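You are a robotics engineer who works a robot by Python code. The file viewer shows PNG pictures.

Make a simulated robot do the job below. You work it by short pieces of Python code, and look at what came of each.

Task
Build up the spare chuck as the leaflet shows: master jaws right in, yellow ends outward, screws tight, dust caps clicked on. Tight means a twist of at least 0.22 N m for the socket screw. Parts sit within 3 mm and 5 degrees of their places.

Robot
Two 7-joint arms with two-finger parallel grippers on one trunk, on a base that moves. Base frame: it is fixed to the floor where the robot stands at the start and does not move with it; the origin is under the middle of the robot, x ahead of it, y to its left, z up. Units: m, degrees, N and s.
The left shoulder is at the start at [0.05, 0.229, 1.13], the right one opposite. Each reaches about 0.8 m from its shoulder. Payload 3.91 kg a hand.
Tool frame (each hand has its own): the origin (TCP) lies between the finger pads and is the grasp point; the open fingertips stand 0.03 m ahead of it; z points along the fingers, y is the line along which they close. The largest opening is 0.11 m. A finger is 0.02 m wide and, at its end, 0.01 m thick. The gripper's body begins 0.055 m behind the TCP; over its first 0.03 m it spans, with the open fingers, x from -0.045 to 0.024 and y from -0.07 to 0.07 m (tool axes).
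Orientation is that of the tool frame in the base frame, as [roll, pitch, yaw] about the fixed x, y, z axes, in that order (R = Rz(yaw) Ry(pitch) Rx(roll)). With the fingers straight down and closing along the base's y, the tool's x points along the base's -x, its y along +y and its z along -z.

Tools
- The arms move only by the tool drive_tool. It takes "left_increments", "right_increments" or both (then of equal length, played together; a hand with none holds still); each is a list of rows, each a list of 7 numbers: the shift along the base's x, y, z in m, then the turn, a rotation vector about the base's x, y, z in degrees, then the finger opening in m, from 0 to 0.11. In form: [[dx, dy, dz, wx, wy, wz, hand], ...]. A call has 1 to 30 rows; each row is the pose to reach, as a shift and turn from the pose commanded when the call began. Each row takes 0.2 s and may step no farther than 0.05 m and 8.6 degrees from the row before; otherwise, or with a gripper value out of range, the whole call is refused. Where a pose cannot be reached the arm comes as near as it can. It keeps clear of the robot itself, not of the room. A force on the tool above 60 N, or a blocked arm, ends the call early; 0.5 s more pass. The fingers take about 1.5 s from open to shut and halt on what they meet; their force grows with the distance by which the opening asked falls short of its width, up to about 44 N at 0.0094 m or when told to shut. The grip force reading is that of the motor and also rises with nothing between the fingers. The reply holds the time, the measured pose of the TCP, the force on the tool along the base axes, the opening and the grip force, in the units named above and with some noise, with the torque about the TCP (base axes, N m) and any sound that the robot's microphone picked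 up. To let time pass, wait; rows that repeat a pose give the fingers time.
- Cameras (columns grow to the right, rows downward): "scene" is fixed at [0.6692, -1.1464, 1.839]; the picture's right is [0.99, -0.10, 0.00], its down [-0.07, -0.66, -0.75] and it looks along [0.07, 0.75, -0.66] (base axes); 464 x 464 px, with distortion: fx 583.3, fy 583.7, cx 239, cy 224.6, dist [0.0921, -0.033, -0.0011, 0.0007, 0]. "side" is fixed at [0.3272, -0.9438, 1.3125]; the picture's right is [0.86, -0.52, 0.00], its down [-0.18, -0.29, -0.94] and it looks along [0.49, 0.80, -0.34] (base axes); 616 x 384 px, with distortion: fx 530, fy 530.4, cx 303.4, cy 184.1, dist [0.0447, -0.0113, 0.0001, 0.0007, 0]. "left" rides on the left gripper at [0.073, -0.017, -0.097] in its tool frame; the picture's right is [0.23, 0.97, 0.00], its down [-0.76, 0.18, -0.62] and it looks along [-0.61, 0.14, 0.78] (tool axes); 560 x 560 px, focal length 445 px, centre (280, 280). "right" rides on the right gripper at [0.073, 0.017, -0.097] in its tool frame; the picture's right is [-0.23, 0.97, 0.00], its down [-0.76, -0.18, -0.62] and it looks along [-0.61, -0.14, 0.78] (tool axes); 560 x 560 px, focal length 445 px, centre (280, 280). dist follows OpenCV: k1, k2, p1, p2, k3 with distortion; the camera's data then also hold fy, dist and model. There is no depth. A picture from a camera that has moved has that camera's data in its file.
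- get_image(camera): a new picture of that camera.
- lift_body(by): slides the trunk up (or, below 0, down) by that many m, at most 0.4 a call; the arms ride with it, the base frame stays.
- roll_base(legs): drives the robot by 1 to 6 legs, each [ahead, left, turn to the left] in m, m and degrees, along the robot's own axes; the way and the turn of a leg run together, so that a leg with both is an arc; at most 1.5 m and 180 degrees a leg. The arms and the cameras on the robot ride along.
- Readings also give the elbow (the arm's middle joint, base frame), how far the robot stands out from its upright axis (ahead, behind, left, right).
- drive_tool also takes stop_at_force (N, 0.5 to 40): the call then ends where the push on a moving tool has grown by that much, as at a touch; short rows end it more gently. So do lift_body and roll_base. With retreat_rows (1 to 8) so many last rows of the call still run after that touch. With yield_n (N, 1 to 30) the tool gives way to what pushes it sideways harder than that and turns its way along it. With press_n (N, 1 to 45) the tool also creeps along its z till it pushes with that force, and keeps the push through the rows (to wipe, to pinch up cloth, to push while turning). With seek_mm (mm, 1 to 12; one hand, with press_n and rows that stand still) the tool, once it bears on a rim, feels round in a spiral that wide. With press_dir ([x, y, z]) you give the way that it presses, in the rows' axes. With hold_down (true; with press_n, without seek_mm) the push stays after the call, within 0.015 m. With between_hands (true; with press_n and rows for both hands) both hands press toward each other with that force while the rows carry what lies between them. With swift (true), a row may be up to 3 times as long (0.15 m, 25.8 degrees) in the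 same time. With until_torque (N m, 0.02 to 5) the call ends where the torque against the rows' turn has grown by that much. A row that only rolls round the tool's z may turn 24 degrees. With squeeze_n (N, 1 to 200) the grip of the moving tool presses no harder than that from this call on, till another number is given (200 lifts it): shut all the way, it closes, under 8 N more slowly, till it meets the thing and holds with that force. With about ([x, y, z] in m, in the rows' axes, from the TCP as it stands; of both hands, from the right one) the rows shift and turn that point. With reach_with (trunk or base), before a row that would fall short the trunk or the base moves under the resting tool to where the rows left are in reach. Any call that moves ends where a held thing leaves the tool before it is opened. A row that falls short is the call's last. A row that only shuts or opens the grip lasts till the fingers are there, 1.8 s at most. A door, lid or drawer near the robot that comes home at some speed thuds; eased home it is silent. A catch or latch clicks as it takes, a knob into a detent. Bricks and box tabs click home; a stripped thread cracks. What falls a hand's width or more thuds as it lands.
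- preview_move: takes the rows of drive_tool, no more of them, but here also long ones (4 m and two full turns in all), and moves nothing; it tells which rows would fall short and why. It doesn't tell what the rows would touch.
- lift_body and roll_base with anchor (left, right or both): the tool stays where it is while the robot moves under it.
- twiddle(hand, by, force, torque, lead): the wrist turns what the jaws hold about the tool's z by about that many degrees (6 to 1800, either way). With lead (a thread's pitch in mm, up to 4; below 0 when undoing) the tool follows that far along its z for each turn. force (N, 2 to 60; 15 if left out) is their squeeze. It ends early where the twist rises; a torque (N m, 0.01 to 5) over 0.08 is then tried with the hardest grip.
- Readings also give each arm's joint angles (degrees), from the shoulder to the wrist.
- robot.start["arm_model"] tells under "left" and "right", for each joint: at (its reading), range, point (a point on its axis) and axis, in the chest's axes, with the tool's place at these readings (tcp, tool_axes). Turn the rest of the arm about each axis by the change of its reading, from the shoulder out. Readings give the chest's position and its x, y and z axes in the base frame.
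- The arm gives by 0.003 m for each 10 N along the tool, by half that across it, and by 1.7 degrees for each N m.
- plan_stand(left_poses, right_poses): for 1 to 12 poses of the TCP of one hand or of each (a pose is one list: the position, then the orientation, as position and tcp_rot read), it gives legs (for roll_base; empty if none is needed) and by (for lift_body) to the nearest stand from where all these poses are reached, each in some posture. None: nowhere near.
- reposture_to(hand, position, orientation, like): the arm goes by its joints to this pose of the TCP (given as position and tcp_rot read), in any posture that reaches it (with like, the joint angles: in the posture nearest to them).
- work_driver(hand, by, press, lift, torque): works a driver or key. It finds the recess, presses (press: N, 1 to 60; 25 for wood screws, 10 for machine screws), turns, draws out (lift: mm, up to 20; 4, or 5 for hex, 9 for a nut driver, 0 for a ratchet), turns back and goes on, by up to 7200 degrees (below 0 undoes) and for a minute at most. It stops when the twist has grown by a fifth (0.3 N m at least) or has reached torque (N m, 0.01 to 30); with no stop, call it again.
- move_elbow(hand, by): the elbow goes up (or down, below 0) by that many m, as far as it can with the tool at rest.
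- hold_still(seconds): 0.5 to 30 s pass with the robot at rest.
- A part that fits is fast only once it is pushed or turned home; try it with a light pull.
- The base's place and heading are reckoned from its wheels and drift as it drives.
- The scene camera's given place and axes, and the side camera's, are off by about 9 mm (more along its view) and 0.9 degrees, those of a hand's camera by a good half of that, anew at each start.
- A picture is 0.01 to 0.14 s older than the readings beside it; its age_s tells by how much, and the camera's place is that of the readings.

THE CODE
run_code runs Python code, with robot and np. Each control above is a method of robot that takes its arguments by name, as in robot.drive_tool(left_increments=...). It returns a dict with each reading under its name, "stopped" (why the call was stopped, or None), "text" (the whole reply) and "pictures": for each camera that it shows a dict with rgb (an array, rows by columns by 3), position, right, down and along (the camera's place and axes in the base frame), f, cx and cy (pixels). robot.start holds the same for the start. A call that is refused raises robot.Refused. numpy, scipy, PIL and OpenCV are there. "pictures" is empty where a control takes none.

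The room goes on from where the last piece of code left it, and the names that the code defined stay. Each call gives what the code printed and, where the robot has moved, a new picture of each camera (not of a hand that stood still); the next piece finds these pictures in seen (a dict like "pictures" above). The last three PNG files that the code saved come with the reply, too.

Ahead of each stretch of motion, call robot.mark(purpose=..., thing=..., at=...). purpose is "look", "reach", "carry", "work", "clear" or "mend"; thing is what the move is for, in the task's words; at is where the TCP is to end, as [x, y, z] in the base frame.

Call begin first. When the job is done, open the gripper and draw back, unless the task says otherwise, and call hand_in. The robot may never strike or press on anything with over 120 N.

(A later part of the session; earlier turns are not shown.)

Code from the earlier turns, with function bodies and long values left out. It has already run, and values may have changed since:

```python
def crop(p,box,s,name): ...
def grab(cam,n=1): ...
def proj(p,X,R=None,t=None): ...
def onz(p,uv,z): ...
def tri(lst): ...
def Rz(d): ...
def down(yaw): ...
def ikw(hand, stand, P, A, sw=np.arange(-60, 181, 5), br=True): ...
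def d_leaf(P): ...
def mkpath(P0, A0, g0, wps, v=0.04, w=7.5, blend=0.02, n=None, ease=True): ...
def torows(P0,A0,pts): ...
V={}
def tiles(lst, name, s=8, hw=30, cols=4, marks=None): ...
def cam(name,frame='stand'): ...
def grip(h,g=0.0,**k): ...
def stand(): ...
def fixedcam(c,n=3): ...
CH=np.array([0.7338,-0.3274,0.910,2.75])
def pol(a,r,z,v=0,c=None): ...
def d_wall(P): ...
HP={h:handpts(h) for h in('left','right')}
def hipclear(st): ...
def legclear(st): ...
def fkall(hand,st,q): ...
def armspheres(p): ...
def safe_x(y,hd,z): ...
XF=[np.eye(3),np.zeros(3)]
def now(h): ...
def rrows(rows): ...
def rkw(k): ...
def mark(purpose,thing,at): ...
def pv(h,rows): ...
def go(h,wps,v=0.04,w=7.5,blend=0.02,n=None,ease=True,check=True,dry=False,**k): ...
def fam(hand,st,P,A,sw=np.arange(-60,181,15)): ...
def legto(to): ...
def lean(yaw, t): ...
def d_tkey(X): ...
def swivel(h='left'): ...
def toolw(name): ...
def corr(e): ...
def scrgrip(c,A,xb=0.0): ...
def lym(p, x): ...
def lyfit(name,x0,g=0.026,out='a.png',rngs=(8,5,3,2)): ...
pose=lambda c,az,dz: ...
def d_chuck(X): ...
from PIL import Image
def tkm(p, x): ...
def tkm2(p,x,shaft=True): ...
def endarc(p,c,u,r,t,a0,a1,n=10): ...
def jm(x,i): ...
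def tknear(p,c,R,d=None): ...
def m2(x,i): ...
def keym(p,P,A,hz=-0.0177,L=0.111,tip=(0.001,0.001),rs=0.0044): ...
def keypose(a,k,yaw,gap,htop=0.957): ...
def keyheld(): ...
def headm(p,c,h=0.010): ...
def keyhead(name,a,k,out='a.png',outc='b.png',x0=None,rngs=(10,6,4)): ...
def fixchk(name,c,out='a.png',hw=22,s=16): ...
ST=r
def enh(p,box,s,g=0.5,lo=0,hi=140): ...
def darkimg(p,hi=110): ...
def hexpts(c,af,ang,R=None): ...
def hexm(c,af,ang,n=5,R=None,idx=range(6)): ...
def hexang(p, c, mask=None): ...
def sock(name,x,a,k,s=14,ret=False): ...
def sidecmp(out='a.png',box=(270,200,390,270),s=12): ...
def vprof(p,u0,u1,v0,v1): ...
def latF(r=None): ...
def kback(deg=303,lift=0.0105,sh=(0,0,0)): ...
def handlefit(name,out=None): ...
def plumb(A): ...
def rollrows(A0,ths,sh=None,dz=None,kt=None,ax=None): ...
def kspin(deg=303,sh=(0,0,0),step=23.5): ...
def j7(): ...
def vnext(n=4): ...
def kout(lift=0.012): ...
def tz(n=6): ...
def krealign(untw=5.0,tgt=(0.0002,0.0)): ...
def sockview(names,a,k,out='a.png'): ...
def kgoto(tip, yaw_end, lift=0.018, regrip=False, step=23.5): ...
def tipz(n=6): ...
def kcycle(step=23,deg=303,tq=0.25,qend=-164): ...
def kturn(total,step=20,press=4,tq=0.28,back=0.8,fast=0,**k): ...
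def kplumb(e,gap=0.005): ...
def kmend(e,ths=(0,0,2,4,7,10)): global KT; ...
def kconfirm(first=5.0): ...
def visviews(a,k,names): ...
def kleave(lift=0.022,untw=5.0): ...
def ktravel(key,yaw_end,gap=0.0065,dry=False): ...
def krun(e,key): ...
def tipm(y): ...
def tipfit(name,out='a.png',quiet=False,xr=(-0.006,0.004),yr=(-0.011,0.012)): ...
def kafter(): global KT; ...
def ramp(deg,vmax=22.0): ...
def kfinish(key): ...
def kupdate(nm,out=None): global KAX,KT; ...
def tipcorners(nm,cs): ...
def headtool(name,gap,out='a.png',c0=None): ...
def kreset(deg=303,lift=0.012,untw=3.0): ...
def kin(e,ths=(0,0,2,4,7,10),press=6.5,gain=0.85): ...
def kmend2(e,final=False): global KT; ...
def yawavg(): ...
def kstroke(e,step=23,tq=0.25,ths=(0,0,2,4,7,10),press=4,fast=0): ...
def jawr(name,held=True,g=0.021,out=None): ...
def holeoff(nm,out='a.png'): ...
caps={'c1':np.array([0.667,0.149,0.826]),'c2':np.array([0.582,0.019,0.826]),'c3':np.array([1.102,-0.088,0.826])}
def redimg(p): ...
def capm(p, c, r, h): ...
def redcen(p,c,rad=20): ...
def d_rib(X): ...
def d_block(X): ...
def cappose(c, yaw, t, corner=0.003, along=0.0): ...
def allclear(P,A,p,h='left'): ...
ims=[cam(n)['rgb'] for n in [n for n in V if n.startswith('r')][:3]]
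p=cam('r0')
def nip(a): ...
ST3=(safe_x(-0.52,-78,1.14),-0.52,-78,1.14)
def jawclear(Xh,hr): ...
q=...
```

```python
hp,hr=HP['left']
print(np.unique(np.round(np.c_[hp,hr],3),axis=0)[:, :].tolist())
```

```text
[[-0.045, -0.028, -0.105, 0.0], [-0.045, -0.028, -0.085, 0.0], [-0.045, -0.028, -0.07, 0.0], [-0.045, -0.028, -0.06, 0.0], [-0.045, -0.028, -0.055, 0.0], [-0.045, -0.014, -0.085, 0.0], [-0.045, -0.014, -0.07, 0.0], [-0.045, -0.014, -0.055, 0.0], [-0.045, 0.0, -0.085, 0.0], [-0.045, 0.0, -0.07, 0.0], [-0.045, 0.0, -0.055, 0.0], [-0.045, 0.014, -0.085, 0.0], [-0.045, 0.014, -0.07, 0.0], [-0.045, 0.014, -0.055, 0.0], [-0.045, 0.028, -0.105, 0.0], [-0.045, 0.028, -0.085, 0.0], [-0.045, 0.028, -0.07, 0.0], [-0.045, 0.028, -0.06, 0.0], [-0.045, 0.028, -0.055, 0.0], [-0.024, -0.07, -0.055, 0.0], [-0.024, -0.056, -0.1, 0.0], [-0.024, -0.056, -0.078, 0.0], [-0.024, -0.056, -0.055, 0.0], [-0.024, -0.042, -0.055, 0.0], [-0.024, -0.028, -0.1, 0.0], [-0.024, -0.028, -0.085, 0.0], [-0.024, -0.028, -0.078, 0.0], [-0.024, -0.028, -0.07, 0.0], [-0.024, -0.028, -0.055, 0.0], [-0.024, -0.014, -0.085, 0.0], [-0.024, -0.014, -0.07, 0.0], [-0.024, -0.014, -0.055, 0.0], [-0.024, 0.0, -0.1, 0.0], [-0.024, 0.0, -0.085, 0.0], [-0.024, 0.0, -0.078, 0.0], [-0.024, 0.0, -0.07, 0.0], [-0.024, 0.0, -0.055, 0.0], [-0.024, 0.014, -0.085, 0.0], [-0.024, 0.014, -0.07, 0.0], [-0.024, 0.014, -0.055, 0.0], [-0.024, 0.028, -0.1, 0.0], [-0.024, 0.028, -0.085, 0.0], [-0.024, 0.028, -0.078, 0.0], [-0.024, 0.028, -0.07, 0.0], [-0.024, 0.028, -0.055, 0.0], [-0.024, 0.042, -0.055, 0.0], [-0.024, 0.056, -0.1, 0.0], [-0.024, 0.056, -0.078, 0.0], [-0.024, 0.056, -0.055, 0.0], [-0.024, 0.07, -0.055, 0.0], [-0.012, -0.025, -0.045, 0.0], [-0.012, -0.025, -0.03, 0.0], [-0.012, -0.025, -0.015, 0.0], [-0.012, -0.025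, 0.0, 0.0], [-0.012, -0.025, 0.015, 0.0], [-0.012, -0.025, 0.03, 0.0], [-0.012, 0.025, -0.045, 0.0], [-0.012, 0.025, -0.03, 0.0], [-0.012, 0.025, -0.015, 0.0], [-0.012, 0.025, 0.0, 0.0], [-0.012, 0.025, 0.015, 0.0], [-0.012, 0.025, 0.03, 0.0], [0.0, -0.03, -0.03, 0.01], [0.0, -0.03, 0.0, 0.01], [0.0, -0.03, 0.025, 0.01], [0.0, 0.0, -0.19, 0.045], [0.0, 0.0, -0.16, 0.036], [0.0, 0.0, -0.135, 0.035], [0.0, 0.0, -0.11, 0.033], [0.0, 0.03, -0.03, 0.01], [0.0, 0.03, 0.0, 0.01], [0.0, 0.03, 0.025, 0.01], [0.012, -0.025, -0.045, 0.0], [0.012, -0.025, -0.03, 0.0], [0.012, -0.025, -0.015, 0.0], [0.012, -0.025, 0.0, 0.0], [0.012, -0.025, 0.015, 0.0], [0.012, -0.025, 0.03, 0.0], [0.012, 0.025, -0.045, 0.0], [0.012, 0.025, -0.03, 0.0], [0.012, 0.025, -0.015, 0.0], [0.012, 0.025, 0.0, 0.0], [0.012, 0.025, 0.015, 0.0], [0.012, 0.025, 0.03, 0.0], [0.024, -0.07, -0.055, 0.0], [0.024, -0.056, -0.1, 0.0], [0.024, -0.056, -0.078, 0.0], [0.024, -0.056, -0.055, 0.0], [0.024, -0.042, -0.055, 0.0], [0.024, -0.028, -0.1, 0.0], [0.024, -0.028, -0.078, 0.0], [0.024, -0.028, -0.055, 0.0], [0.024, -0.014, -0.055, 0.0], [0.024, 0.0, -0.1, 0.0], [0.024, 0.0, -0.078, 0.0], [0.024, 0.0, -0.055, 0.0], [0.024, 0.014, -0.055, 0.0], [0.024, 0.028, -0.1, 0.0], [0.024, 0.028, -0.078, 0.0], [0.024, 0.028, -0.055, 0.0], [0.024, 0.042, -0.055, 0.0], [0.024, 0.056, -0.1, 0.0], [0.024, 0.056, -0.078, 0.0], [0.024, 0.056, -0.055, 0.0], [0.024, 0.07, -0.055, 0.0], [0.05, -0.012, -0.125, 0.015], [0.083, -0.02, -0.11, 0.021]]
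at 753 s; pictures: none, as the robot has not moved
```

```python
def handpts(g):
    hp,hr=HP['left']; k=hp[:,2]<-0.05
    F=np.array([[sx*0.0105,sy*(g/2+t_),z] for sx in(-1,1) for sy in(-1,1) for z,t_ in((0.0305,0.0),(0.0305,0.011),(0.018,0.012),(0.008,0.017),(-0.015,0.017),(-0.045,0.019))])
    return np.r_[hp[k],F],np.r_[hr[k],np.zeros(len(F))]
def allclear(P,A,p,g=0.03):
    hp,hr=handpts(g); Xh=P+hp@A.T; Xa,ra=armspheres(p); X=np.r_[Xh,Xa]; rr=np.r_[hr,ra]
    return np.array([(d_leaf(Xa)-ra).min(),(d_leaf(Xh)-hr).min(),(d_wall(X)+0.015-rr).min(),(d_tkey(X)-rr).min(),(d_rib(Xh)-hr).min(),(d_chuck(Xa)-ra).min(),(d_block(X)-rr).min(),jawclear(Xh,hr)])
for yaw,t in((242,-42),(244,-47),(246,-50),(246,-55),(64,47)):
    P,A=cappose(caps['c3'],yaw,t,0.0045); hp,hr=handpts(0.03); Xh=P+hp@A.T; print('== yaw',yaw,'t',t,P.round(3),'body z %.3f'%(Xh[:,2]-hr)[hp[:,2]<-0.05].min())
    for st_ in [(safe_x(y,hd,1.2),y,hd,z) for y,hd,z in((-0.42,-78,1.16),(-0.48,-78,1.16),(-0.52,-78,1.14),(-0.56,-78,1.12))]:
        o={}
        for s_,q,E,W,S,m in ikw('left',st_,P,A,np.arange(15,106,15),br=False):
            if m<8 or q[5]<0: continue
            c=allclear(*fkall('left',st_,q)); 
            if s_ not in o or m>o[s_][1]: o[s_]=(c,m,q)
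        if o: print('  ',np.round(st_,3),' '.join('%d:%d'%(s_,o[s_][0][0]*1000) for s_ in sorted(o)), 'q',[o[s_][2].round(0).astype(int).tolist() for s_ in sorted(o) if s_==75],[o[s_][0].round(3).tolist() for s_ in o if s_==75])
```

```text
== yaw 242 t -42 [ 1.1   -0.103  0.852] body z 0.863
   [  0.328  -0.42  -78.      1.16 ] 15:19 30:9 45:0 60:-6 75:-10 90:-10 105:-8 q [[102, 131, -121, 61, -133, 61, 93]] [[-0.01, 0.057, 0.025, 0.087, 0.038, 0.102, 0.129, 0.212]]
   [  0.331  -0.48  -78.      1.16 ] 45:15 60:11 75:8 90:8 105:11 q [[104, 132, -121, 50, -130, 54, 83]] [[0.009, 0.057, 0.024, 0.087, 0.038, 0.083, 0.129, 0.212]]
   [  0.333  -0.52  -78.      1.14 ] 45:26 60:22 75:20 90:21 105:23 q [[102, 132, -118, 43, -124, 50, 74]] [[0.021, 0.057, 0.024, 0.087, 0.038, 0.068, 0.129, 0.212]]
   [  0.335  -0.56  -78.      1.12 ] 45:38 60:36 75:35 90:35 105:37 q [[102, 130, -117, 32, -117, 47, 61]] [[0.035, 0.057, 0.024, 0.073, 0.038, 0.054, 0.129, 0.212]]
== yaw 244 t -47 [ 1.099 -0.105  0.851] body z 0.856
   [  0.328  -0.42  -78.      1.16 ] 15:32 30:20 45:10 60:3 75:0 90:-1 q [[104, 131, -123, 62, -140, 64, 99]] [[-0.0, 0.067, 0.026, 0.069, 0.041, 0.094, 0.116, 0.206]]
   [  0.331  -0.48  -78.      1.16 ] 45:26 60:21 75:18 90:18 q [[105, 132, -123, 53, -138, 56, 91]] [[0.019, 0.067, 0.026, 0.069, 0.041, 0.076, 0.116, 0.206]]
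   [  0.333  -0.52  -78.      1.14 ] 45:37 60:32 75:30 90:31 105:33 q [[103, 133, -120, 47, -134, 52, 83]] [[0.031, 0.067, 0.026, 0.069, 0.042, 0.061, 0.116, 0.206]]
   [  0.335  -0.56  -78.      1.12 ] 45:48 60:45 75:44 90:44 105:47 q [[102, 132, -118, 37, -128, 48, 73]] [[0.044, 0.067, 0.026, 0.064, 0.042, 0.049, 0.116, 0.206]]
== yaw 246 t -50 [ 1.099 -0.107  0.85 ] body z 0.851
   [  0.328  -0.42  -78.      1.16 ] 15:40 30:28 45:17 60:10 75:6 90:5 q [[106, 130, -125, 62, -144, 66, 103]] [[0.006, 0.077, 0.025, 0.059, 0.042, 0.088, 0.104, 0.205]]
   [  0.331  -0.48  -78.      1.16 ] 45:34 60:29 75:26 90:26 q [[107, 132, -125, 53, -142, 58, 96]] [[0.026, 0.077, 0.025, 0.059, 0.042, 0.07, 0.104, 0.205]]
   [  0.333  -0.52  -78.      1.14 ] 45:45 60:40 75:38 90:38 q [[105, 133, -121, 47, -139, 54, 89]] [[0.038, 0.077, 0.025, 0.059, 0.042, 0.057, 0.104, 0.205]]
   [  0.335  -0.56  -78.      1.12 ] 45:56 60:53 75:52 90:52 105:55 q [[103, 132, -119, 39, -134, 49, 80]] [[0.052, 0.077, 0.025, 0.055, 0.042, 0.044, 0.104, 0.205]]
== yaw 246 t -55 [ 1.098 -0.109  0.849] body z 0.843
   [  0.328  -0.42  -78.      1.16 ] 45:25 60:16 75:12 q [[108, 130, -128, 63, -150, 68, 108]] [[0.012, 0.085, 0.029, 0.046, 0.042, 0.079, 0.085, 0.199]]
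   [  0.331  -0.48  -78.      1.16 ] 60:36 75:32 q [[109, 132, -127, 55, -150, 60, 102]] [[0.033, 0.085, 0.029, 0.046, 0.042, 0.061, 0.085, 0.199]]
   [  0.333  -0.52  -78.      1.14 ] 45:52 60:47 75:45 q [[106, 133, -123, 50, -147, 55, 96]] [[0.045, 0.085, 0.029, 0.046, 0.042, 0.048, 0.085, 0.199]]
   [  0.335  -0.56  -78.      1.12 ] 45:63 60:60 75:58 90:58 q [[104, 133, -120, 43, -143, 50, 88]] [[0.058, 0.085, 0.029, 0.045, 0.042, 0.036, 0.085, 0.199]]
== yaw 64 t 47 [ 1.099 -0.105  0.851] body z 0.844
   [  0.328  -0.42  -78.      1.16 ] 15:32 30:20 45:10 60:3 75:0 90:-1 q [[104, 131, -123, 62, -140, 64, -81]] [[-0.0, 0.068, 0.026, 0.069, 0.042, 0.094, 0.065, 0.206]]
   [  0.331  -0.48  -78.      1.16 ] 45:26 60:21 75:18 90:18 q [[105, 132, -123, 53, -138, 56, -89]] [[0.019, 0.068, 0.026, 0.069, 0.042, 0.076, 0.065, 0.206]]
   [  0.333  -0.52  -78.      1.14 ] 45:37 60:32 75:30 90:31 105:33 q [[103, 133, -120, 47, -134, 52, -97]] [[0.031, 0.068, 0.026, 0.069, 0.042, 0.061, 0.065, 0.206]]
   [  0.335  -0.56  -78.      1.12 ] 45:48 60:45 75:44 90:44 105:47 q [[102, 132, -118, 37, -128, 48, -107]] [[0.044, 0.068, 0.026, 0.064, 0.042, 0.049, 0.065, 0.206]]
at 753 s; pictures: none, as the robot has not moved
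```

```python
def best_at(st_,c,yaws,t,corner=0.0045,g=0.03,need=0.008,sws=np.arange(45,106,15)):
    out=[]
    for yaw in yaws:
        P,A=cappose(c,yaw,t,corner); b=None
        for s_,q,E,W,S,m in ikw('left',st_,P,A,sws,br=False):
            if q[5]<0 or m<6: continue
            if b is None or m>b[0]: b=(m,s_,q)
        if b is None: continue
        cl=allclear(*fkall('left',st_,b[2]),g=g)
        if cl.min()>need: out.append((int(b[0]),int(yaw),int(b[1]),b[2].round(0).astype(int).tolist(),round(float(cl.min()),3)))
    return sorted(out,reverse=True)
for st_ in((0.31,-0.085,-78,1.19),(0.31,-0.16,-78,1.19),(0.22,-0.10,-62,1.17),(0.22,-0.16,-62,1.17),(0.14,-0.09,-48,1.16),(0.18,-0.15,-48,1.16),(0.18,-0.15,-35,1.16)):
    print('stand',st_,'hip %.3f leg %.3f'%(hipclear(st_),legclear(st_)))
    print('   n120',best_at(st_,nip(120),range(93,160,15),-47)[:2])
    print('   c1  ',best_at(st_,caps['c1'],range(-180,180,30),-25)[:2])
    print('   c2  ',best_at(st_,caps['c2'],range(-180,180,30),-25)[:2])
    print('   n0  ',best_at(st_,nip(0),range(-177,180,30),-25)[:2])
    print('   n240',best_at(st_,nip(240),range(-177,180,30),-25)[:2])
```

```text
stand (0.31, -0.085, -78, 1.19) hip 0.019 leg 0.075
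   n120 []
   c1   []
   c2   []
   n0   [(15, -177, 90, [35, 82, -47, 128, -123, 99, 124], 0.011)]
   n240 [(16, 63, 90, [-23, 83, 11, 127, -101, 59, -4], 0.011)]
stand (0.31, -0.16, -78, 1.19) hip 0.022 leg 0.135
   n120 []
   c1   []
   c2   []
   n0   []
   n240 [(6, 63, 105, [-47, 60, 41, 138, -105, 74, -14], 0.011)]
stand (0.22, -0.1, -62, 1.17) hip 0.126 leg 0.148
   n120 []
   c1   [(14, 0, 45, [63, 133, -116, 109, -70, 64, -157], 0.094), (9, 30, 45, [66, 138, -120, 106, -59, 60, -143], 0.09)]
   c2   [(9, 30, 45, [62, 134, -119, 134, -77, 44, -109], 0.171), (8, 0, 45, [55, 124, -110, 135, -83, 51, -123], 0.175)]
   n0   [(27, -177, 75, [106, 63, -119, 106, -112, 81, 111], 0.011)]
   n240 [(39, 63, 90, [76, 70, -83, 104, -86, 62, -24], 0.011)]
stand (0.22, -0.16, -62, 1.17) hip 0.129 leg 0.191
   n120 []
   c1   [(6, 30, 45, [70, 141, -123, 97, -58, 65, -153], 0.09), (6, -60, 45, [64, 137, -119, 119, -103, 64, 166], 0.085)]
   c2   [(11, 0, 45, [62, 135, -119, 131, -83, 56, -137], 0.175), (7, -30, 45, [59, 129, -116, 136, -96, 61, -146], 0.169)]
   n0   [(23, -177, 60, [-43, 117, 21, 116, -108, 68, 115], 0.011)]
   n240 [(30, 63, 90, [59, 81, -66, 113, -86, 63, -27], 0.011)]
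stand (0.14, -0.09, -48, 1.16) hip 0.233 leg 0.204
   n120 [(22, 123, 90, [61, 74, -75, 121, -140, 49, 54], 0.011)]
   c1   [(36, 30, 60, [68, 110, -102, 93, -61, 72, -132], 0.09), (31, 60, 45, [47, 115, -95, 97, -41, 53, -120], 0.084)]
   c2   [(26, 0, 45, [-10, 111, -35, 117, -61, 54, -130], 0.175), (24, 30, 45, [12, 111, -59, 119, -55, 45, -112], 0.171)]
   n0   [(38, -177, 75, [96, 39, -109, 73, -107, 76, 90], 0.011)]
   n240 [(47, 63, 90, [85, 43, -89, 70, -75, 68, -45], 0.011)]
stand (0.18, -0.15, -48, 1.16) hip 0.196 leg 0.211
   n120 [(9, 123, 90, [9, 82, -26, 134, -145, 50, 55], 0.011)]
   c1   [(26, 30, 60, [74, 120, -110, 95, -64, 74, -139], 0.09), (23, 60, 45, [58, 123, -108, 97, -44, 57, -127], 0.084)]
   c2   [(19, 30, 45, [40, 118, -90, 125, -63, 47, -117], 0.171), (19, 0, 45, [25, 113, -73, 125, -69, 54, -132], 0.175)]
   n0   [(34, -177, 75, [101, 50, -113, 95, -110, 78, 99], 0.011)]
   n240 [(49, 63, 90, [83, 56, -88, 92, -79, 66, -37], 0.011)]
stand (0.18, -0.15, -35, 1.16) hip 0.227 leg 0.211
   n120 [(19, 123, 90, [71, 65, -87, 125, -141, 49, 54], 0.011)]
   c1   [(39, 60, 60, [62, 108, -96, 96, -56, 63, -113], 0.084), (37, 30, 60, [48, 102, -82, 93, -62, 73, -134], 0.09)]
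   c2   [(24, 0, 45, [-31, 114, -12, 119, -63, 54, -131], 0.175), (23, 30, 45, [-13, 111, -33, 121, -57, 45, -114], 0.171)]
   n0   [(38, -177, 75, [96, 29, -108, 79, -107, 76, 92], 0.011)]
   n240 [(47, 63, 90, [85, 33, -90, 76, -76, 67, -43], 0.011)]
at 753 s; pictures: none, as the robot has not moved
```

```python
def handpts(g):
    hp,hr=HP['left']; k=hp[:,2]<-0.05
    F=np.array([[sx*0.0105,sy*(g/2+t_),z] for sx in(-1,1) for sy in(-1,1) for z,t_ in((0.0305,0.0),(0.0305,0.011),(0.018,0.012),(0.008,0.017),(0.0,0.017),(-0.008,0.017),(-0.016,0.017),(-0.03,0.018),(-0.045,0.019))])
    return np.r_[hp[k],F],np.r_[hr[k],np.zeros(len(F))]
S1=(0.14,-0.09,-48,1.16)
for a in(0,120,240):
    for nm_,yaw,t in(('out top',a+3,-25),('out low',a+183,22),('in top',a+183,-20),('in low',a+3,20),('out top47',a+3,-47),('tang',a+93,-15),('tang2',a-87,-15)):
        P,A=cappose(nip(a),yaw,t,0.0045); b=None
        for s_,q,E,W,S,m in ikw('left',S1,P,A,np.arange(45,106,15),br=False):
            if q[5]<0: continue
            if b is None or m>b[0]: b=(m,s_,q)
        hp,hr=handpts(0.02)
        print(a,nm_,'yaw',(yaw+180)%360-180,'jaw %.3f'%jawclear(P+hp@A.T,hr),None if b is None else (int(b[0]),b[1],b[2].round(0).astype(int).tolist(),allclear(*fkall('left',S1,b[2]),g=0.02).round(3).tolist()))
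```

```text
0 out top yaw 3 jaw 0.010 None
0 out low yaw -177 jaw 0.009 None
0 in top yaw -177 jaw 0.013 (38, np.int64(75), [96, 38, -109, 69, -100, 76, 85], [0.24, 0.133, 0.33, 0.096, 0.205, 0.13, 0.102, 0.013])
0 in low yaw 3 jaw 0.013 (38, np.int64(75), [96, 38, -109, 69, -100, 76, -95], [0.24, 0.133, 0.368, 0.096, 0.205, 0.13, 0.102, 0.013])
0 out top47 yaw 3 jaw 0.013 None
0 tang yaw 93 jaw 0.006 (41, np.int64(90), [86, 45, -89, 62, -86, 73, -22], [0.175, 0.116, 0.32, 0.063, 0.199, 0.135, 0.097, 0.006])
0 tang2 yaw -87 jaw 0.006 (21, np.int64(60), [93, 17, -121, 24, -70, 93, 145], [0.228, 0.133, 0.32, 0.054, 0.22, 0.135, 0.097, 0.006])
120 out top yaw 123 jaw 0.010 (35, np.int64(90), [81, 64, -87, 108, -111, 66, 39], [0.247, 0.161, 0.425, 0.192, 0.197, 0.134, 0.18, 0.01])
120 out low yaw -57 jaw 0.009 (29, np.int64(90), [83, 63, -88, 106, -108, 69, -143], [0.247, 0.162, 0.423, 0.188, 0.198, 0.135, 0.179, 0.009])
120 in top yaw -57 jaw 0.013 (10, np.int64(75), [96, 37, -108, 67, -73, 97, -162], [0.237, 0.153, 0.401, 0.147, 0.212, 0.13, 0.182, 0.013])
120 in low yaw 123 jaw 0.013 (20, np.int64(60), [105, 33, -126, 67, -61, 90, 15], [0.241, 0.153, 0.386, 0.121, 0.212, 0.13, 0.182, 0.013])
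120 out top47 yaw 123 jaw 0.013 (22, np.int64(90), [61, 74, -75, 121, -140, 49, 54], [0.251, 0.161, 0.442, 0.195, 0.186, 0.137, 0.185, 0.013])
120 tang yaw -147 jaw 0.006 (29, np.int64(75), [101, 45, -111, 91, -95, 85, 127], [0.276, 0.165, 0.426, 0.168, 0.219, 0.135, 0.178, 0.006])
120 tang2 yaw 33 jaw 0.006 (34, np.int64(75), [101, 52, -113, 83, -66, 73, -74], [0.207, 0.163, 0.397, 0.146, 0.212, 0.135, 0.188, 0.006])
240 out top yaw -117 jaw 0.010 (20, np.int64(60), [96, 10, -121, 42, -80, 95, 140], [0.329, 0.232, 0.426, 0.166, 0.311, 0.134, 0.171, 0.01])
240 out low yaw 63 jaw 0.009 (23, np.int64(60), [98, 12, -121, 46, -78, 92, -39], [0.324, 0.231, 0.423, 0.163, 0.311, 0.135, 0.171, 0.009])
240 in top yaw 63 jaw 0.013 (43, np.int64(90), [86, 40, -89, 69, -79, 72, -43], [0.229, 0.21, 0.401, 0.128, 0.283, 0.13, 0.174, 0.013])
240 in low yaw -117 jaw 0.013 (37, np.int64(75), [96, 39, -109, 69, -65, 64, 134], [0.235, 0.175, 0.402, 0.128, 0.231, 0.13, 0.174, 0.013])
240 out top47 yaw -117 jaw 0.013 None
240 tang yaw -27 jaw 0.006 (24, np.int64(60), [96, 17, -121, 37, -53, 90, -145], [0.275, 0.205, 0.397, 0.143, 0.282, 0.135, 0.183, 0.006])
240 tang2 yaw 153 jaw 0.006 (38, np.int64(75), [98, 34, -108, 77, -94, 71, 66], [0.283, 0.216, 0.406, 0.169, 0.286, 0.135, 0.17, 0.006])
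at 753 s; pictures: none, as the robot has not moved
```

```python
def pathclear2(wp,sw,st_=None,P0=None,A0=None,g=0.04,blend=0.03,v=0.04,w=7.5,every=2):
    if P0 is None: P0,A0=now('left')
    st_=stand() if st_ is None else st_; pts=mkpath(P0,A0,g,wp,v=v,w=w,blend=blend)
    for i,(P,A,gg) in enumerate(pts):
        if i%every and i<len(pts)-1: continue
        s=''
        for sw_ in sw:
            o=[k for k in ikw('left',st_,P,A,[sw_],br=False) if k[1][5]>0]
            if o:
                k=max(o,key=lambda k:k[5]); c=allclear(*fkall('left',st_,k[1]),g=gg); s+=' | sw%d min %.3f(%d) %s'%(sw_,c.min(),c.argmin(),k[1].round(0).astype(int).tolist())
            else: s+=' | sw%d none'%sw_
        print(i,P.round(3),s)
P,A=now('left'); H1=np.array([1.065,-0.33,1.135]); AH=lean(165,-12)
wp1=[(P+[0,0,0.004],A,0.034),(P+[0,0.002,0.075],down(-2.5),0.04),(np.array([1.0,-0.34,1.09]),down(70),0.04),(H1,AH,0.036)]
pathclear2(wp1,[80,100],w=13,g=0.021,blend=0.015)
ST3=(0.331,-0.52,-78.2,1.14)
print('roll')
for f in np.linspace(0,1,5):
    st_=(stand()[0]*(1-f)+ST3[0]*f,stand()[1]*(1-f)+ST3[1]*f,-78.2,stand()[3]); print(np.round(st_,3)); fam('left',st_,H1,AH,np.arange(45,121,15))
print('approach')
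Pg,Ag=cappose(caps['c3'],244,-47,0.0045); Ph3=Pg+[0,0,0.028]-0.012*Ag[:,2]
wp2=[(np.array([1.085,-0.23,0.965]),lean(235,-42),0.032),(Ph3,Ag,0.03)]
pathclear2(wp2,[45,75,100],st_=ST3,P0=H1-[0,0,stand()[3]-1.14],A0=AH,g=0.036)
```

```text
0 [ 0.963 -0.346  0.942]  | sw80 min 0.013(3) [58, 79, -75, 72, -91, 75, -111] | sw100 min 0.013(3) [23, 71, -25, 72, -107, 87, -113]
2 [ 0.964 -0.344  1.008]  | sw80 min 0.018(3) [97, 84, -109, 79, -87, 78, -109] | sw100 min 0.018(3) [22, 77, -19, 79, -102, 91, -110]
4 [ 0.977 -0.343  1.038]  | sw80 min 0.043(3) [120, 83, -129, 76, -84, 81, -86] | sw100 min 0.043(3) [31, 80, -26, 76, -100, 94, -87]
6 [ 0.99  -0.341  1.067]  | sw80 min 0.072(3) [-48, 99, 40, 73, -82, 84, -63] | sw100 min 0.072(3) [47, 81, -39, 73, -98, 96, -63]
8 [ 1.004 -0.339  1.093]  | sw80 min 0.098(3) [-40, 100, 34, 70, -80, 86, -41] | sw100 min 0.098(3) [64, 82, -55, 70, -97, 97, -40]
10 [ 1.021 -0.337  1.105]  | sw80 min 0.095(2) [-33, 100, 27, 68, -81, 83, -17] | sw100 min 0.095(2) [70, 84, -59, 68, -97, 95, -17]
12 [ 1.039 -0.334  1.117]  | sw80 min 0.076(2) [-28, 101, 23, 67, -82, 82, 7] | sw100 min 0.076(2) [79, 84, -68, 67, -99, 93, 7]
14 [ 1.056 -0.331  1.129]  | sw80 min 0.047(2) [-29, 102, 24, 65, -85, 81, 31] | sw100 min 0.047(2) [90, 84, -78, 65, -102, 92, 31]
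16 [ 1.065 -0.33   1.135]  | sw80 min 0.038(2) [-31, 103, 26, 63, -86, 82, 43] | sw100 min 0.038(2) [95, 83, -83, 63, -103, 92, 42]
roll
[  0.31   -0.082 -78.2     1.258]
     br 0 sw 105 [90, 120] [76, 82, -60, 63, -107, 95, 42] m 20 E [ 0.85 -0.08  1.25]
     br 1 sw 75 [45, 90] [-27, 105, 18, 63, -82, 79, 43] m 36 E [ 0.85 -0.08  1.33]
[  0.315  -0.192 -78.2     1.258]
     br 0 sw 120 [120, 120] [-29, 76, 58, 79, -117, 105, 35] m 10 E [ 0.84 -0.11  1.2 ]
     br 1 sw 75 [45, 120] [38, 109, -47, 79, -81, 77, 39] m 38 E [ 0.83 -0.09  1.34]
[  0.32   -0.301 -78.2     1.258]
     br 0 sw 120 [120, 120] [-58, 64, 89, 85, -113, 105, 26] m 8 E [ 0.82 -0.15  1.2 ]
     br 1 sw 90 [45, 120] [78, 119, -75, 85, -91, 85, 31] m 28 E [ 0.8  -0.12  1.29]
[  0.326  -0.411 -78.2     1.258]
     br 1 sw 105 [45, 120] [96, 129, -79, 84, -99, 94, 16] m 18 E [ 0.77 -0.18  1.24]
[  0.331  -0.52  -78.2     1.258]
     br 1 sw 120 [45, 120] [106, 135, -73, 75, -109, 102, -3] m 12 E [ 0.75 -0.28  1.21]
approach
0 [ 1.065 -0.328  1.015]  | sw45 min 0.039(2) [48, 141, -95, 76, -47, 57, -10] | sw75 min 0.039(2) [71, 141, -86, 76, -74, 74, 0] | sw100 min 0.039(2) [91, 139, -78, 76, -94, 89, 2]
2 [ 1.069 -0.311  1.007]  | sw45 min 0.048(2) [49, 142, -96, 80, -55, 50, 6] | sw75 min 0.048(2) [73, 143, -88, 80, -82, 68, 14] | sw100 min 0.048(2) [93, 141, -80, 80, -101, 85, 14]
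4 [ 1.073 -0.291  0.997]  | sw45 min 0.060(2) [50, 143, -98, 83, -68, 45, 28] | sw75 min 0.060(2) [75, 144, -90, 83, -93, 65, 32] | sw100 min 0.060(2) [95, 143, -83, 83, -110, 81, 29]
6 [ 1.077 -0.272  0.987]  | sw45 min 0.053(3) [52, 142, -100, 85, -83, 43, 52] | sw75 min 0.053(3) [76, 145, -92, 85, -104, 64, 50] | sw100 min 0.053(3) [97, 144, -86, 85, -120, 79, 44]
8 [ 1.08  -0.253  0.977]  | sw45 min 0.052(3) [54, 140, -102, 85, -96, 45, 74] | sw75 min 0.052(3) [79, 143, -95, 85, -114, 65, 68] | sw100 min 0.052(3) [99, 144, -89, 85, -130, 80, 58]
10 [ 1.084 -0.233  0.966]  | sw45 min 0.055(2) [56, 137, -104, 83, -106, 50, 93] | sw75 min 0.055(2) [81, 141, -98, 83, -123, 69, 84] | sw100 min 0.055(2) [102, 142, -92, 83, -139, 81, 72]
12 [ 1.089 -0.177  0.93 ]  | sw45 min 0.042(2) [65, 133, -114, 72, -111, 49, 97] | sw75 min 0.042(2) [88, 139, -105, 72, -129, 64, 86] | sw100 min 0.042(2) [106, 142, -97, 72, -145, 75, 74]
14 [ 1.094 -0.121  0.893]  | sw45 min 0.032(2) [77, 129, -126, 57, -112, 45, 94] | sw75 min 0.032(2) [95, 136, -113, 57, -132, 58, 84] | sw100 min 0.032(2) [110, 139, -101, 57, -149, 65, 74]
15 [ 1.095 -0.113  0.887]  | sw45 min 0.030(2) [80, 128, -128, 54, -112, 45, 93] | sw75 min 0.030(2) [97, 135, -114, 54, -132, 56, 84] | sw100 min 0.030(2) [111, 139, -101, 54, -150, 64, 74]
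at 753 s; pictures: none, as the robot has not moved
```

```python
ST3=(safe_x(-0.575,-64,1.2)-0.003,-0.575,-64,1.14); print(ST3,hipclear(ST3),hipclear(ST3[:3]+(1.258,)))
for f in np.linspace(0,1,4):
    st_=(stand()[0]*(1-f)+ST3[0]*f,stand()[1]*(1-f)+ST3[1]*f,-78.2*(1-f)+ST3[2]*f,stand()[3]); print(np.round(st_,3),round(hipclear(st_),3)); fam('left',st_,H1,AH,np.arange(45,121,15))
pathclear2(wp2+[(Pg,Ag,0.03)],[45,75,100],st_=ST3,P0=H1-[0,0,stand()[3]-1.14],A0=AH,g=0.036,every=3)
print(allclear(*fkall('left',ST3,max([k for k in ikw('left',ST3,Pg,Ag,[80],br=False) if k[1][5]>0],key=lambda k:k[5])[1])).round(3))
```

```text
(np.float64(0.3183480363058848), -0.575, -64, 1.14) 0.055474609225414806 0.03706201762402617
[  0.31   -0.082 -78.2     1.258] 0.016
     br 0 sw 105 [90, 120] [76, 82, -60, 63, -107, 95, 42] m 20 E [ 0.85 -0.08  1.25]
     br 1 sw 75 [45, 90] [-27, 105, 18, 63, -82, 79, 43] m 36 E [ 0.85 -0.08  1.33]
[  0.313  -0.247 -73.467   1.258] 0.022
     br 0 sw 120 [120, 120] [-29, 76, 58, 80, -116, 105, 32] m 10 E [ 0.83 -0.12  1.2 ]
     br 1 sw 75 [45, 120] [38, 109, -46, 80, -81, 76, 36] m 38 E [ 0.82 -0.1   1.34]
[  0.315  -0.411 -68.733   1.258] 0.029
     br 0 sw 120 [120, 120] [-57, 66, 87, 82, -112, 104, 17] m 9 E [ 0.79 -0.19  1.2 ]
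     br 1 sw 90 [45, 120] [77, 116, -74, 82, -89, 84, 20] m 31 E [ 0.77 -0.16  1.29]
[  0.318  -0.575 -64.      1.258] 0.037
     br 1 sw 90 [45, 120] [79, 121, -77, 69, -86, 84, -2] m 26 E [ 0.73 -0.27  1.29]
0 [ 1.065 -0.328  1.015]  | sw45 min 0.039(2) [36, 127, -78, 70, -46, 59, -11] | sw75 min 0.039(2) [64, 124, -77, 70, -74, 74, -2] | sw100 min 0.039(2) [90, 121, -78, 70, -95, 89, 0]
3 [ 1.071 -0.301  1.002]  | sw45 min 0.054(2) [39, 129, -82, 77, -59, 48, 15] | sw75 min 0.054(2) [68, 127, -82, 77, -86, 66, 21] | sw100 min 0.054(2) [94, 125, -83, 77, -105, 82, 20]
6 [ 1.077 -0.272  0.987]  | sw45 min 0.053(3) [41, 129, -85, 80, -80, 44, 49] | sw75 min 0.053(3) [72, 127, -87, 80, -103, 63, 48] | sw100 min 0.053(3) [99, 127, -89, 80, -120, 79, 42]
9 [ 1.082 -0.243  0.972]  | sw45 min 0.055(3) [43, 125, -88, 79, -99, 48, 82] | sw75 min 0.055(3) [77, 125, -92, 79, -118, 66, 74] | sw100 min 0.056(3) [104, 126, -95, 79, -134, 79, 64]
12 [ 1.089 -0.178  0.931]  | sw45 min 0.043(2) [55, 117, -102, 67, -108, 49, 94] | sw75 min 0.043(2) [87, 121, -105, 67, -128, 64, 84] | sw100 min 0.043(2) [112, 124, -104, 67, -145, 73, 73]
15 [ 1.098 -0.107  0.86 ]  | sw45 min 0.027(2) [93, 108, -140, 39, -107, 42, 86] | sw75 min 0.027(2) [112, 115, -129, 39, -130, 51, 79] | sw100 min 0.027(2) [127, 119, -119, 39, -149, 57, 71]
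16 [ 1.099 -0.105  0.851]  | sw45 min 0.026(2) [100, 107, -146, 36, -106, 41, 85] | sw75 min 0.026(2) [116, 114, -133, 36, -130, 50, 79] | sw100 min 0.026(2) [-50, 61, 59, 36, -149, 55, 71]
[0.038 0.067 0.026 0.069 0.042 0.05  0.116 0.206]
at 753 s; pictures: none, as the robot has not moved
```

```python
ST3=(0.321,-0.555,-64,1.135)
mark('clear','T-handle hex key',H1)
r=grip('left',0.038)
P,A=now('left')
wp1=[(P+[0,0.001,0.072],down(-2.5),0.04),(np.array([1.0,-0.34,1.09]),down(70),0.04),(H1,AH,0.036)]
r=go('left',wp1,w=12,v=0.035,blend=0.012,swift=True)
print(ST['left_elbow'],swivel())
```

```text
754.2 left pos [ 0.9645 -0.3466  0.9331] F [ 0.7 -0.  -0.4] T [0.01 0.01 0.02] grip 0.0374 0.1 q [22, 69, -23, 71, -109, 88, -114]
758.6 left pos [ 1.0647 -0.3282  1.1347] F [ 1.1 -0.  -0.1] T [-0.01 -0.02  0.02] grip 0.036 0.0 q [46, 72, -11, 63, -127, 105, 36]
  cam-tcp [ 1.066  -0.3293  1.1345] yaw 165.01 z-axis [ 0.1968 -0.0575 -0.9788]
[0.8427, -0.086, 1.2033] 128
at 759 s; pictures: scene, left, side
```

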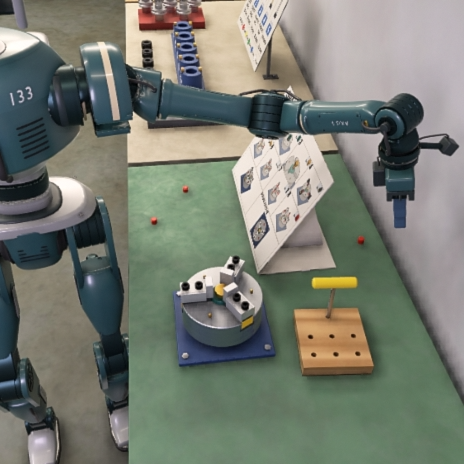

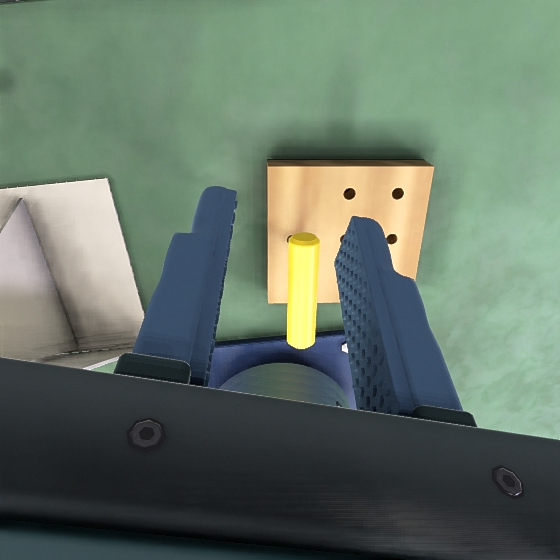

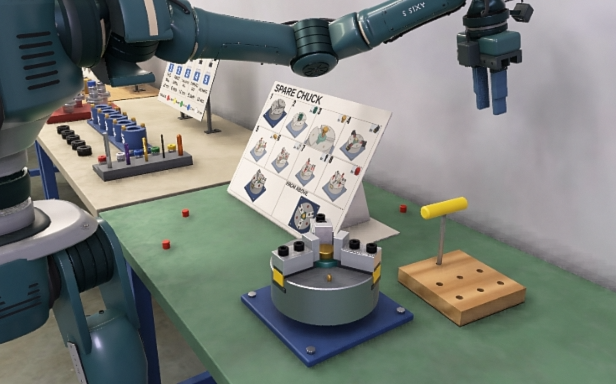

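```python
import inspect
print(XF,CH,caps,stand())
```

```text
[array([[ 0.999 ,  0.0439,  0.    ],
       [-0.0439,  0.999 ,  0.    ],
       [ 0.    ,  0.    ,  1.    ]]), array([0.008 , 0.0185, 0.    ])] [ 0.7338 -0.3274  0.91    2.75  ] {'c1': array([0.668 , 0.148 , 0.8195]), 'c2': array([0.584 , 0.02  , 0.8195]), 'c3': array([ 1.1055, -0.0915,  0.8195])} (np.float64(0.30919564578737246), np.float64(-0.08215545011860739), np.float64(-78.2444745863644), np.float64(1.2559999999999998))
at 759 s; pictures: none, as the robot has not moved
```

```python
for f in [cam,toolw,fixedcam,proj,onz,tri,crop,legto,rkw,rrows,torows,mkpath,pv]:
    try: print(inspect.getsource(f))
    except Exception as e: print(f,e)
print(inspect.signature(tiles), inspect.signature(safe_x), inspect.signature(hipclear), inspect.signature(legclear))
ps=robot.get_image(camera='scene')['pictures']['scene']; pd=robot.get_image(camera='side')['pictures']['side']
Image.fromarray(ps['rgb']).resize((928,928),Image.BICUBIC).save('a.png'); Image.fromarray(pd['rgb']).resize((1232,768),Image.BICUBIC).save('b.png')
nm=vnext(); Image.fromarray(V[nm]['rgb']).resize((840,840),Image.BICUBIC).save('c.png'); print(nm)
```

```text
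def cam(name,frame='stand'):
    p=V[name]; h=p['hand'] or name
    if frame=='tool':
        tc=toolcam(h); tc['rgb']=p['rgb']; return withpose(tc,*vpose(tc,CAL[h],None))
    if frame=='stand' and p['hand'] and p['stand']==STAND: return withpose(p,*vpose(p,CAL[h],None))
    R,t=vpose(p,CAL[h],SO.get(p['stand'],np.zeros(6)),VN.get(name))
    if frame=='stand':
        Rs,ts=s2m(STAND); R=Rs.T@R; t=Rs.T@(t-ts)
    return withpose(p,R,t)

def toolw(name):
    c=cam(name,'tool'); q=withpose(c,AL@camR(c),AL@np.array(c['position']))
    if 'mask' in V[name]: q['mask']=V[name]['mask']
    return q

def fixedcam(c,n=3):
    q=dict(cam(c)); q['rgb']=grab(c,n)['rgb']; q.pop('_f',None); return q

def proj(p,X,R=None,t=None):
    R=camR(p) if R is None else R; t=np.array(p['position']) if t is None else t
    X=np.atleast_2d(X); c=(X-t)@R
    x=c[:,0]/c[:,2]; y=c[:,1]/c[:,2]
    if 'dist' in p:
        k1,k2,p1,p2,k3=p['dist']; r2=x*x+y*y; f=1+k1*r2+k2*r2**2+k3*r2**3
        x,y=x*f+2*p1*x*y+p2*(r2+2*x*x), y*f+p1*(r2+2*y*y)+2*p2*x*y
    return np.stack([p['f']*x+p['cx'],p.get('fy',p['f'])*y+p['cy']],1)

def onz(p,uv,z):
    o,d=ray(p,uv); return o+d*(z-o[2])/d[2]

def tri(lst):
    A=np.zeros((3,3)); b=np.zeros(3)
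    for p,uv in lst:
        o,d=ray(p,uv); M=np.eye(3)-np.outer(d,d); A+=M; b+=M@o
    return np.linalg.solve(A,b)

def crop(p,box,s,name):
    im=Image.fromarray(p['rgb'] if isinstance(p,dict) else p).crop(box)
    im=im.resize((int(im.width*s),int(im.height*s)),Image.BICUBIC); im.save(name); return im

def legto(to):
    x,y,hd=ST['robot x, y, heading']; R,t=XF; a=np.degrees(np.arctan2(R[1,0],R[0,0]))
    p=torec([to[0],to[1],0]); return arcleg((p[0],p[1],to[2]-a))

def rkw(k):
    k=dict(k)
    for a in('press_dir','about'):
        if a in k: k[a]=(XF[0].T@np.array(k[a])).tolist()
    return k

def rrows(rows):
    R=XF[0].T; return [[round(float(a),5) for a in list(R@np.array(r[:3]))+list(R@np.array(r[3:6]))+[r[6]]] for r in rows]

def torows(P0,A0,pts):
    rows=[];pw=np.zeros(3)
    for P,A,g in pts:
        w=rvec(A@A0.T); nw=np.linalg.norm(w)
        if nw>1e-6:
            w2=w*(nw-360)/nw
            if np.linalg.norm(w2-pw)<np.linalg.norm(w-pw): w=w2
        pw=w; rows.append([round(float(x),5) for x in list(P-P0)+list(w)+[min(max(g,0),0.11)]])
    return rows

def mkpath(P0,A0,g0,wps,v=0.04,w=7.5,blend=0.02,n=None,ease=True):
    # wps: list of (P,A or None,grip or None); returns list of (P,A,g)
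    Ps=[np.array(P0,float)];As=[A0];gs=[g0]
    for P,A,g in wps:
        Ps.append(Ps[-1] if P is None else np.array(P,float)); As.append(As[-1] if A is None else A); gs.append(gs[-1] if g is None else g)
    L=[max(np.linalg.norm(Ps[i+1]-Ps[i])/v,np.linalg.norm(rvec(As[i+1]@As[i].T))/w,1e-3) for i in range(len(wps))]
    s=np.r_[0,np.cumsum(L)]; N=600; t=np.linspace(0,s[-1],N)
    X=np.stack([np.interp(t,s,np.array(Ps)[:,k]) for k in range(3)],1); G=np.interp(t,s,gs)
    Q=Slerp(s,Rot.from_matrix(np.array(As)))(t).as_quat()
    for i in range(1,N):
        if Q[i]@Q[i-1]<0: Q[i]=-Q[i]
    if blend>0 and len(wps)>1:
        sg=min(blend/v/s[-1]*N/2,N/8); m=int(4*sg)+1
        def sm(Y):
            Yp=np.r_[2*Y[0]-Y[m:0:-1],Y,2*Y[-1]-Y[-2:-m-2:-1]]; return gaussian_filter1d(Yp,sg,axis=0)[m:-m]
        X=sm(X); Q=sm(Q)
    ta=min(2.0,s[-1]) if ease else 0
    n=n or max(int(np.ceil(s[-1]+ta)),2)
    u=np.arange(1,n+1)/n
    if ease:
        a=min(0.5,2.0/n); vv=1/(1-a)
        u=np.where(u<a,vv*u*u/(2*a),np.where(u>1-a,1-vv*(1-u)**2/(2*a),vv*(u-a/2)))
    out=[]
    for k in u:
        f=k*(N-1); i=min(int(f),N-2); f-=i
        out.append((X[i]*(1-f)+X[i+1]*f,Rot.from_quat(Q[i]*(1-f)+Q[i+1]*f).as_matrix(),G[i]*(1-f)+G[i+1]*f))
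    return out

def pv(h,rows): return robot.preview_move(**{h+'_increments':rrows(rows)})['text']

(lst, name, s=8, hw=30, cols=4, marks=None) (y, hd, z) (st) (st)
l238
at 759 s; pictures: a.png, b.png, c.png
```

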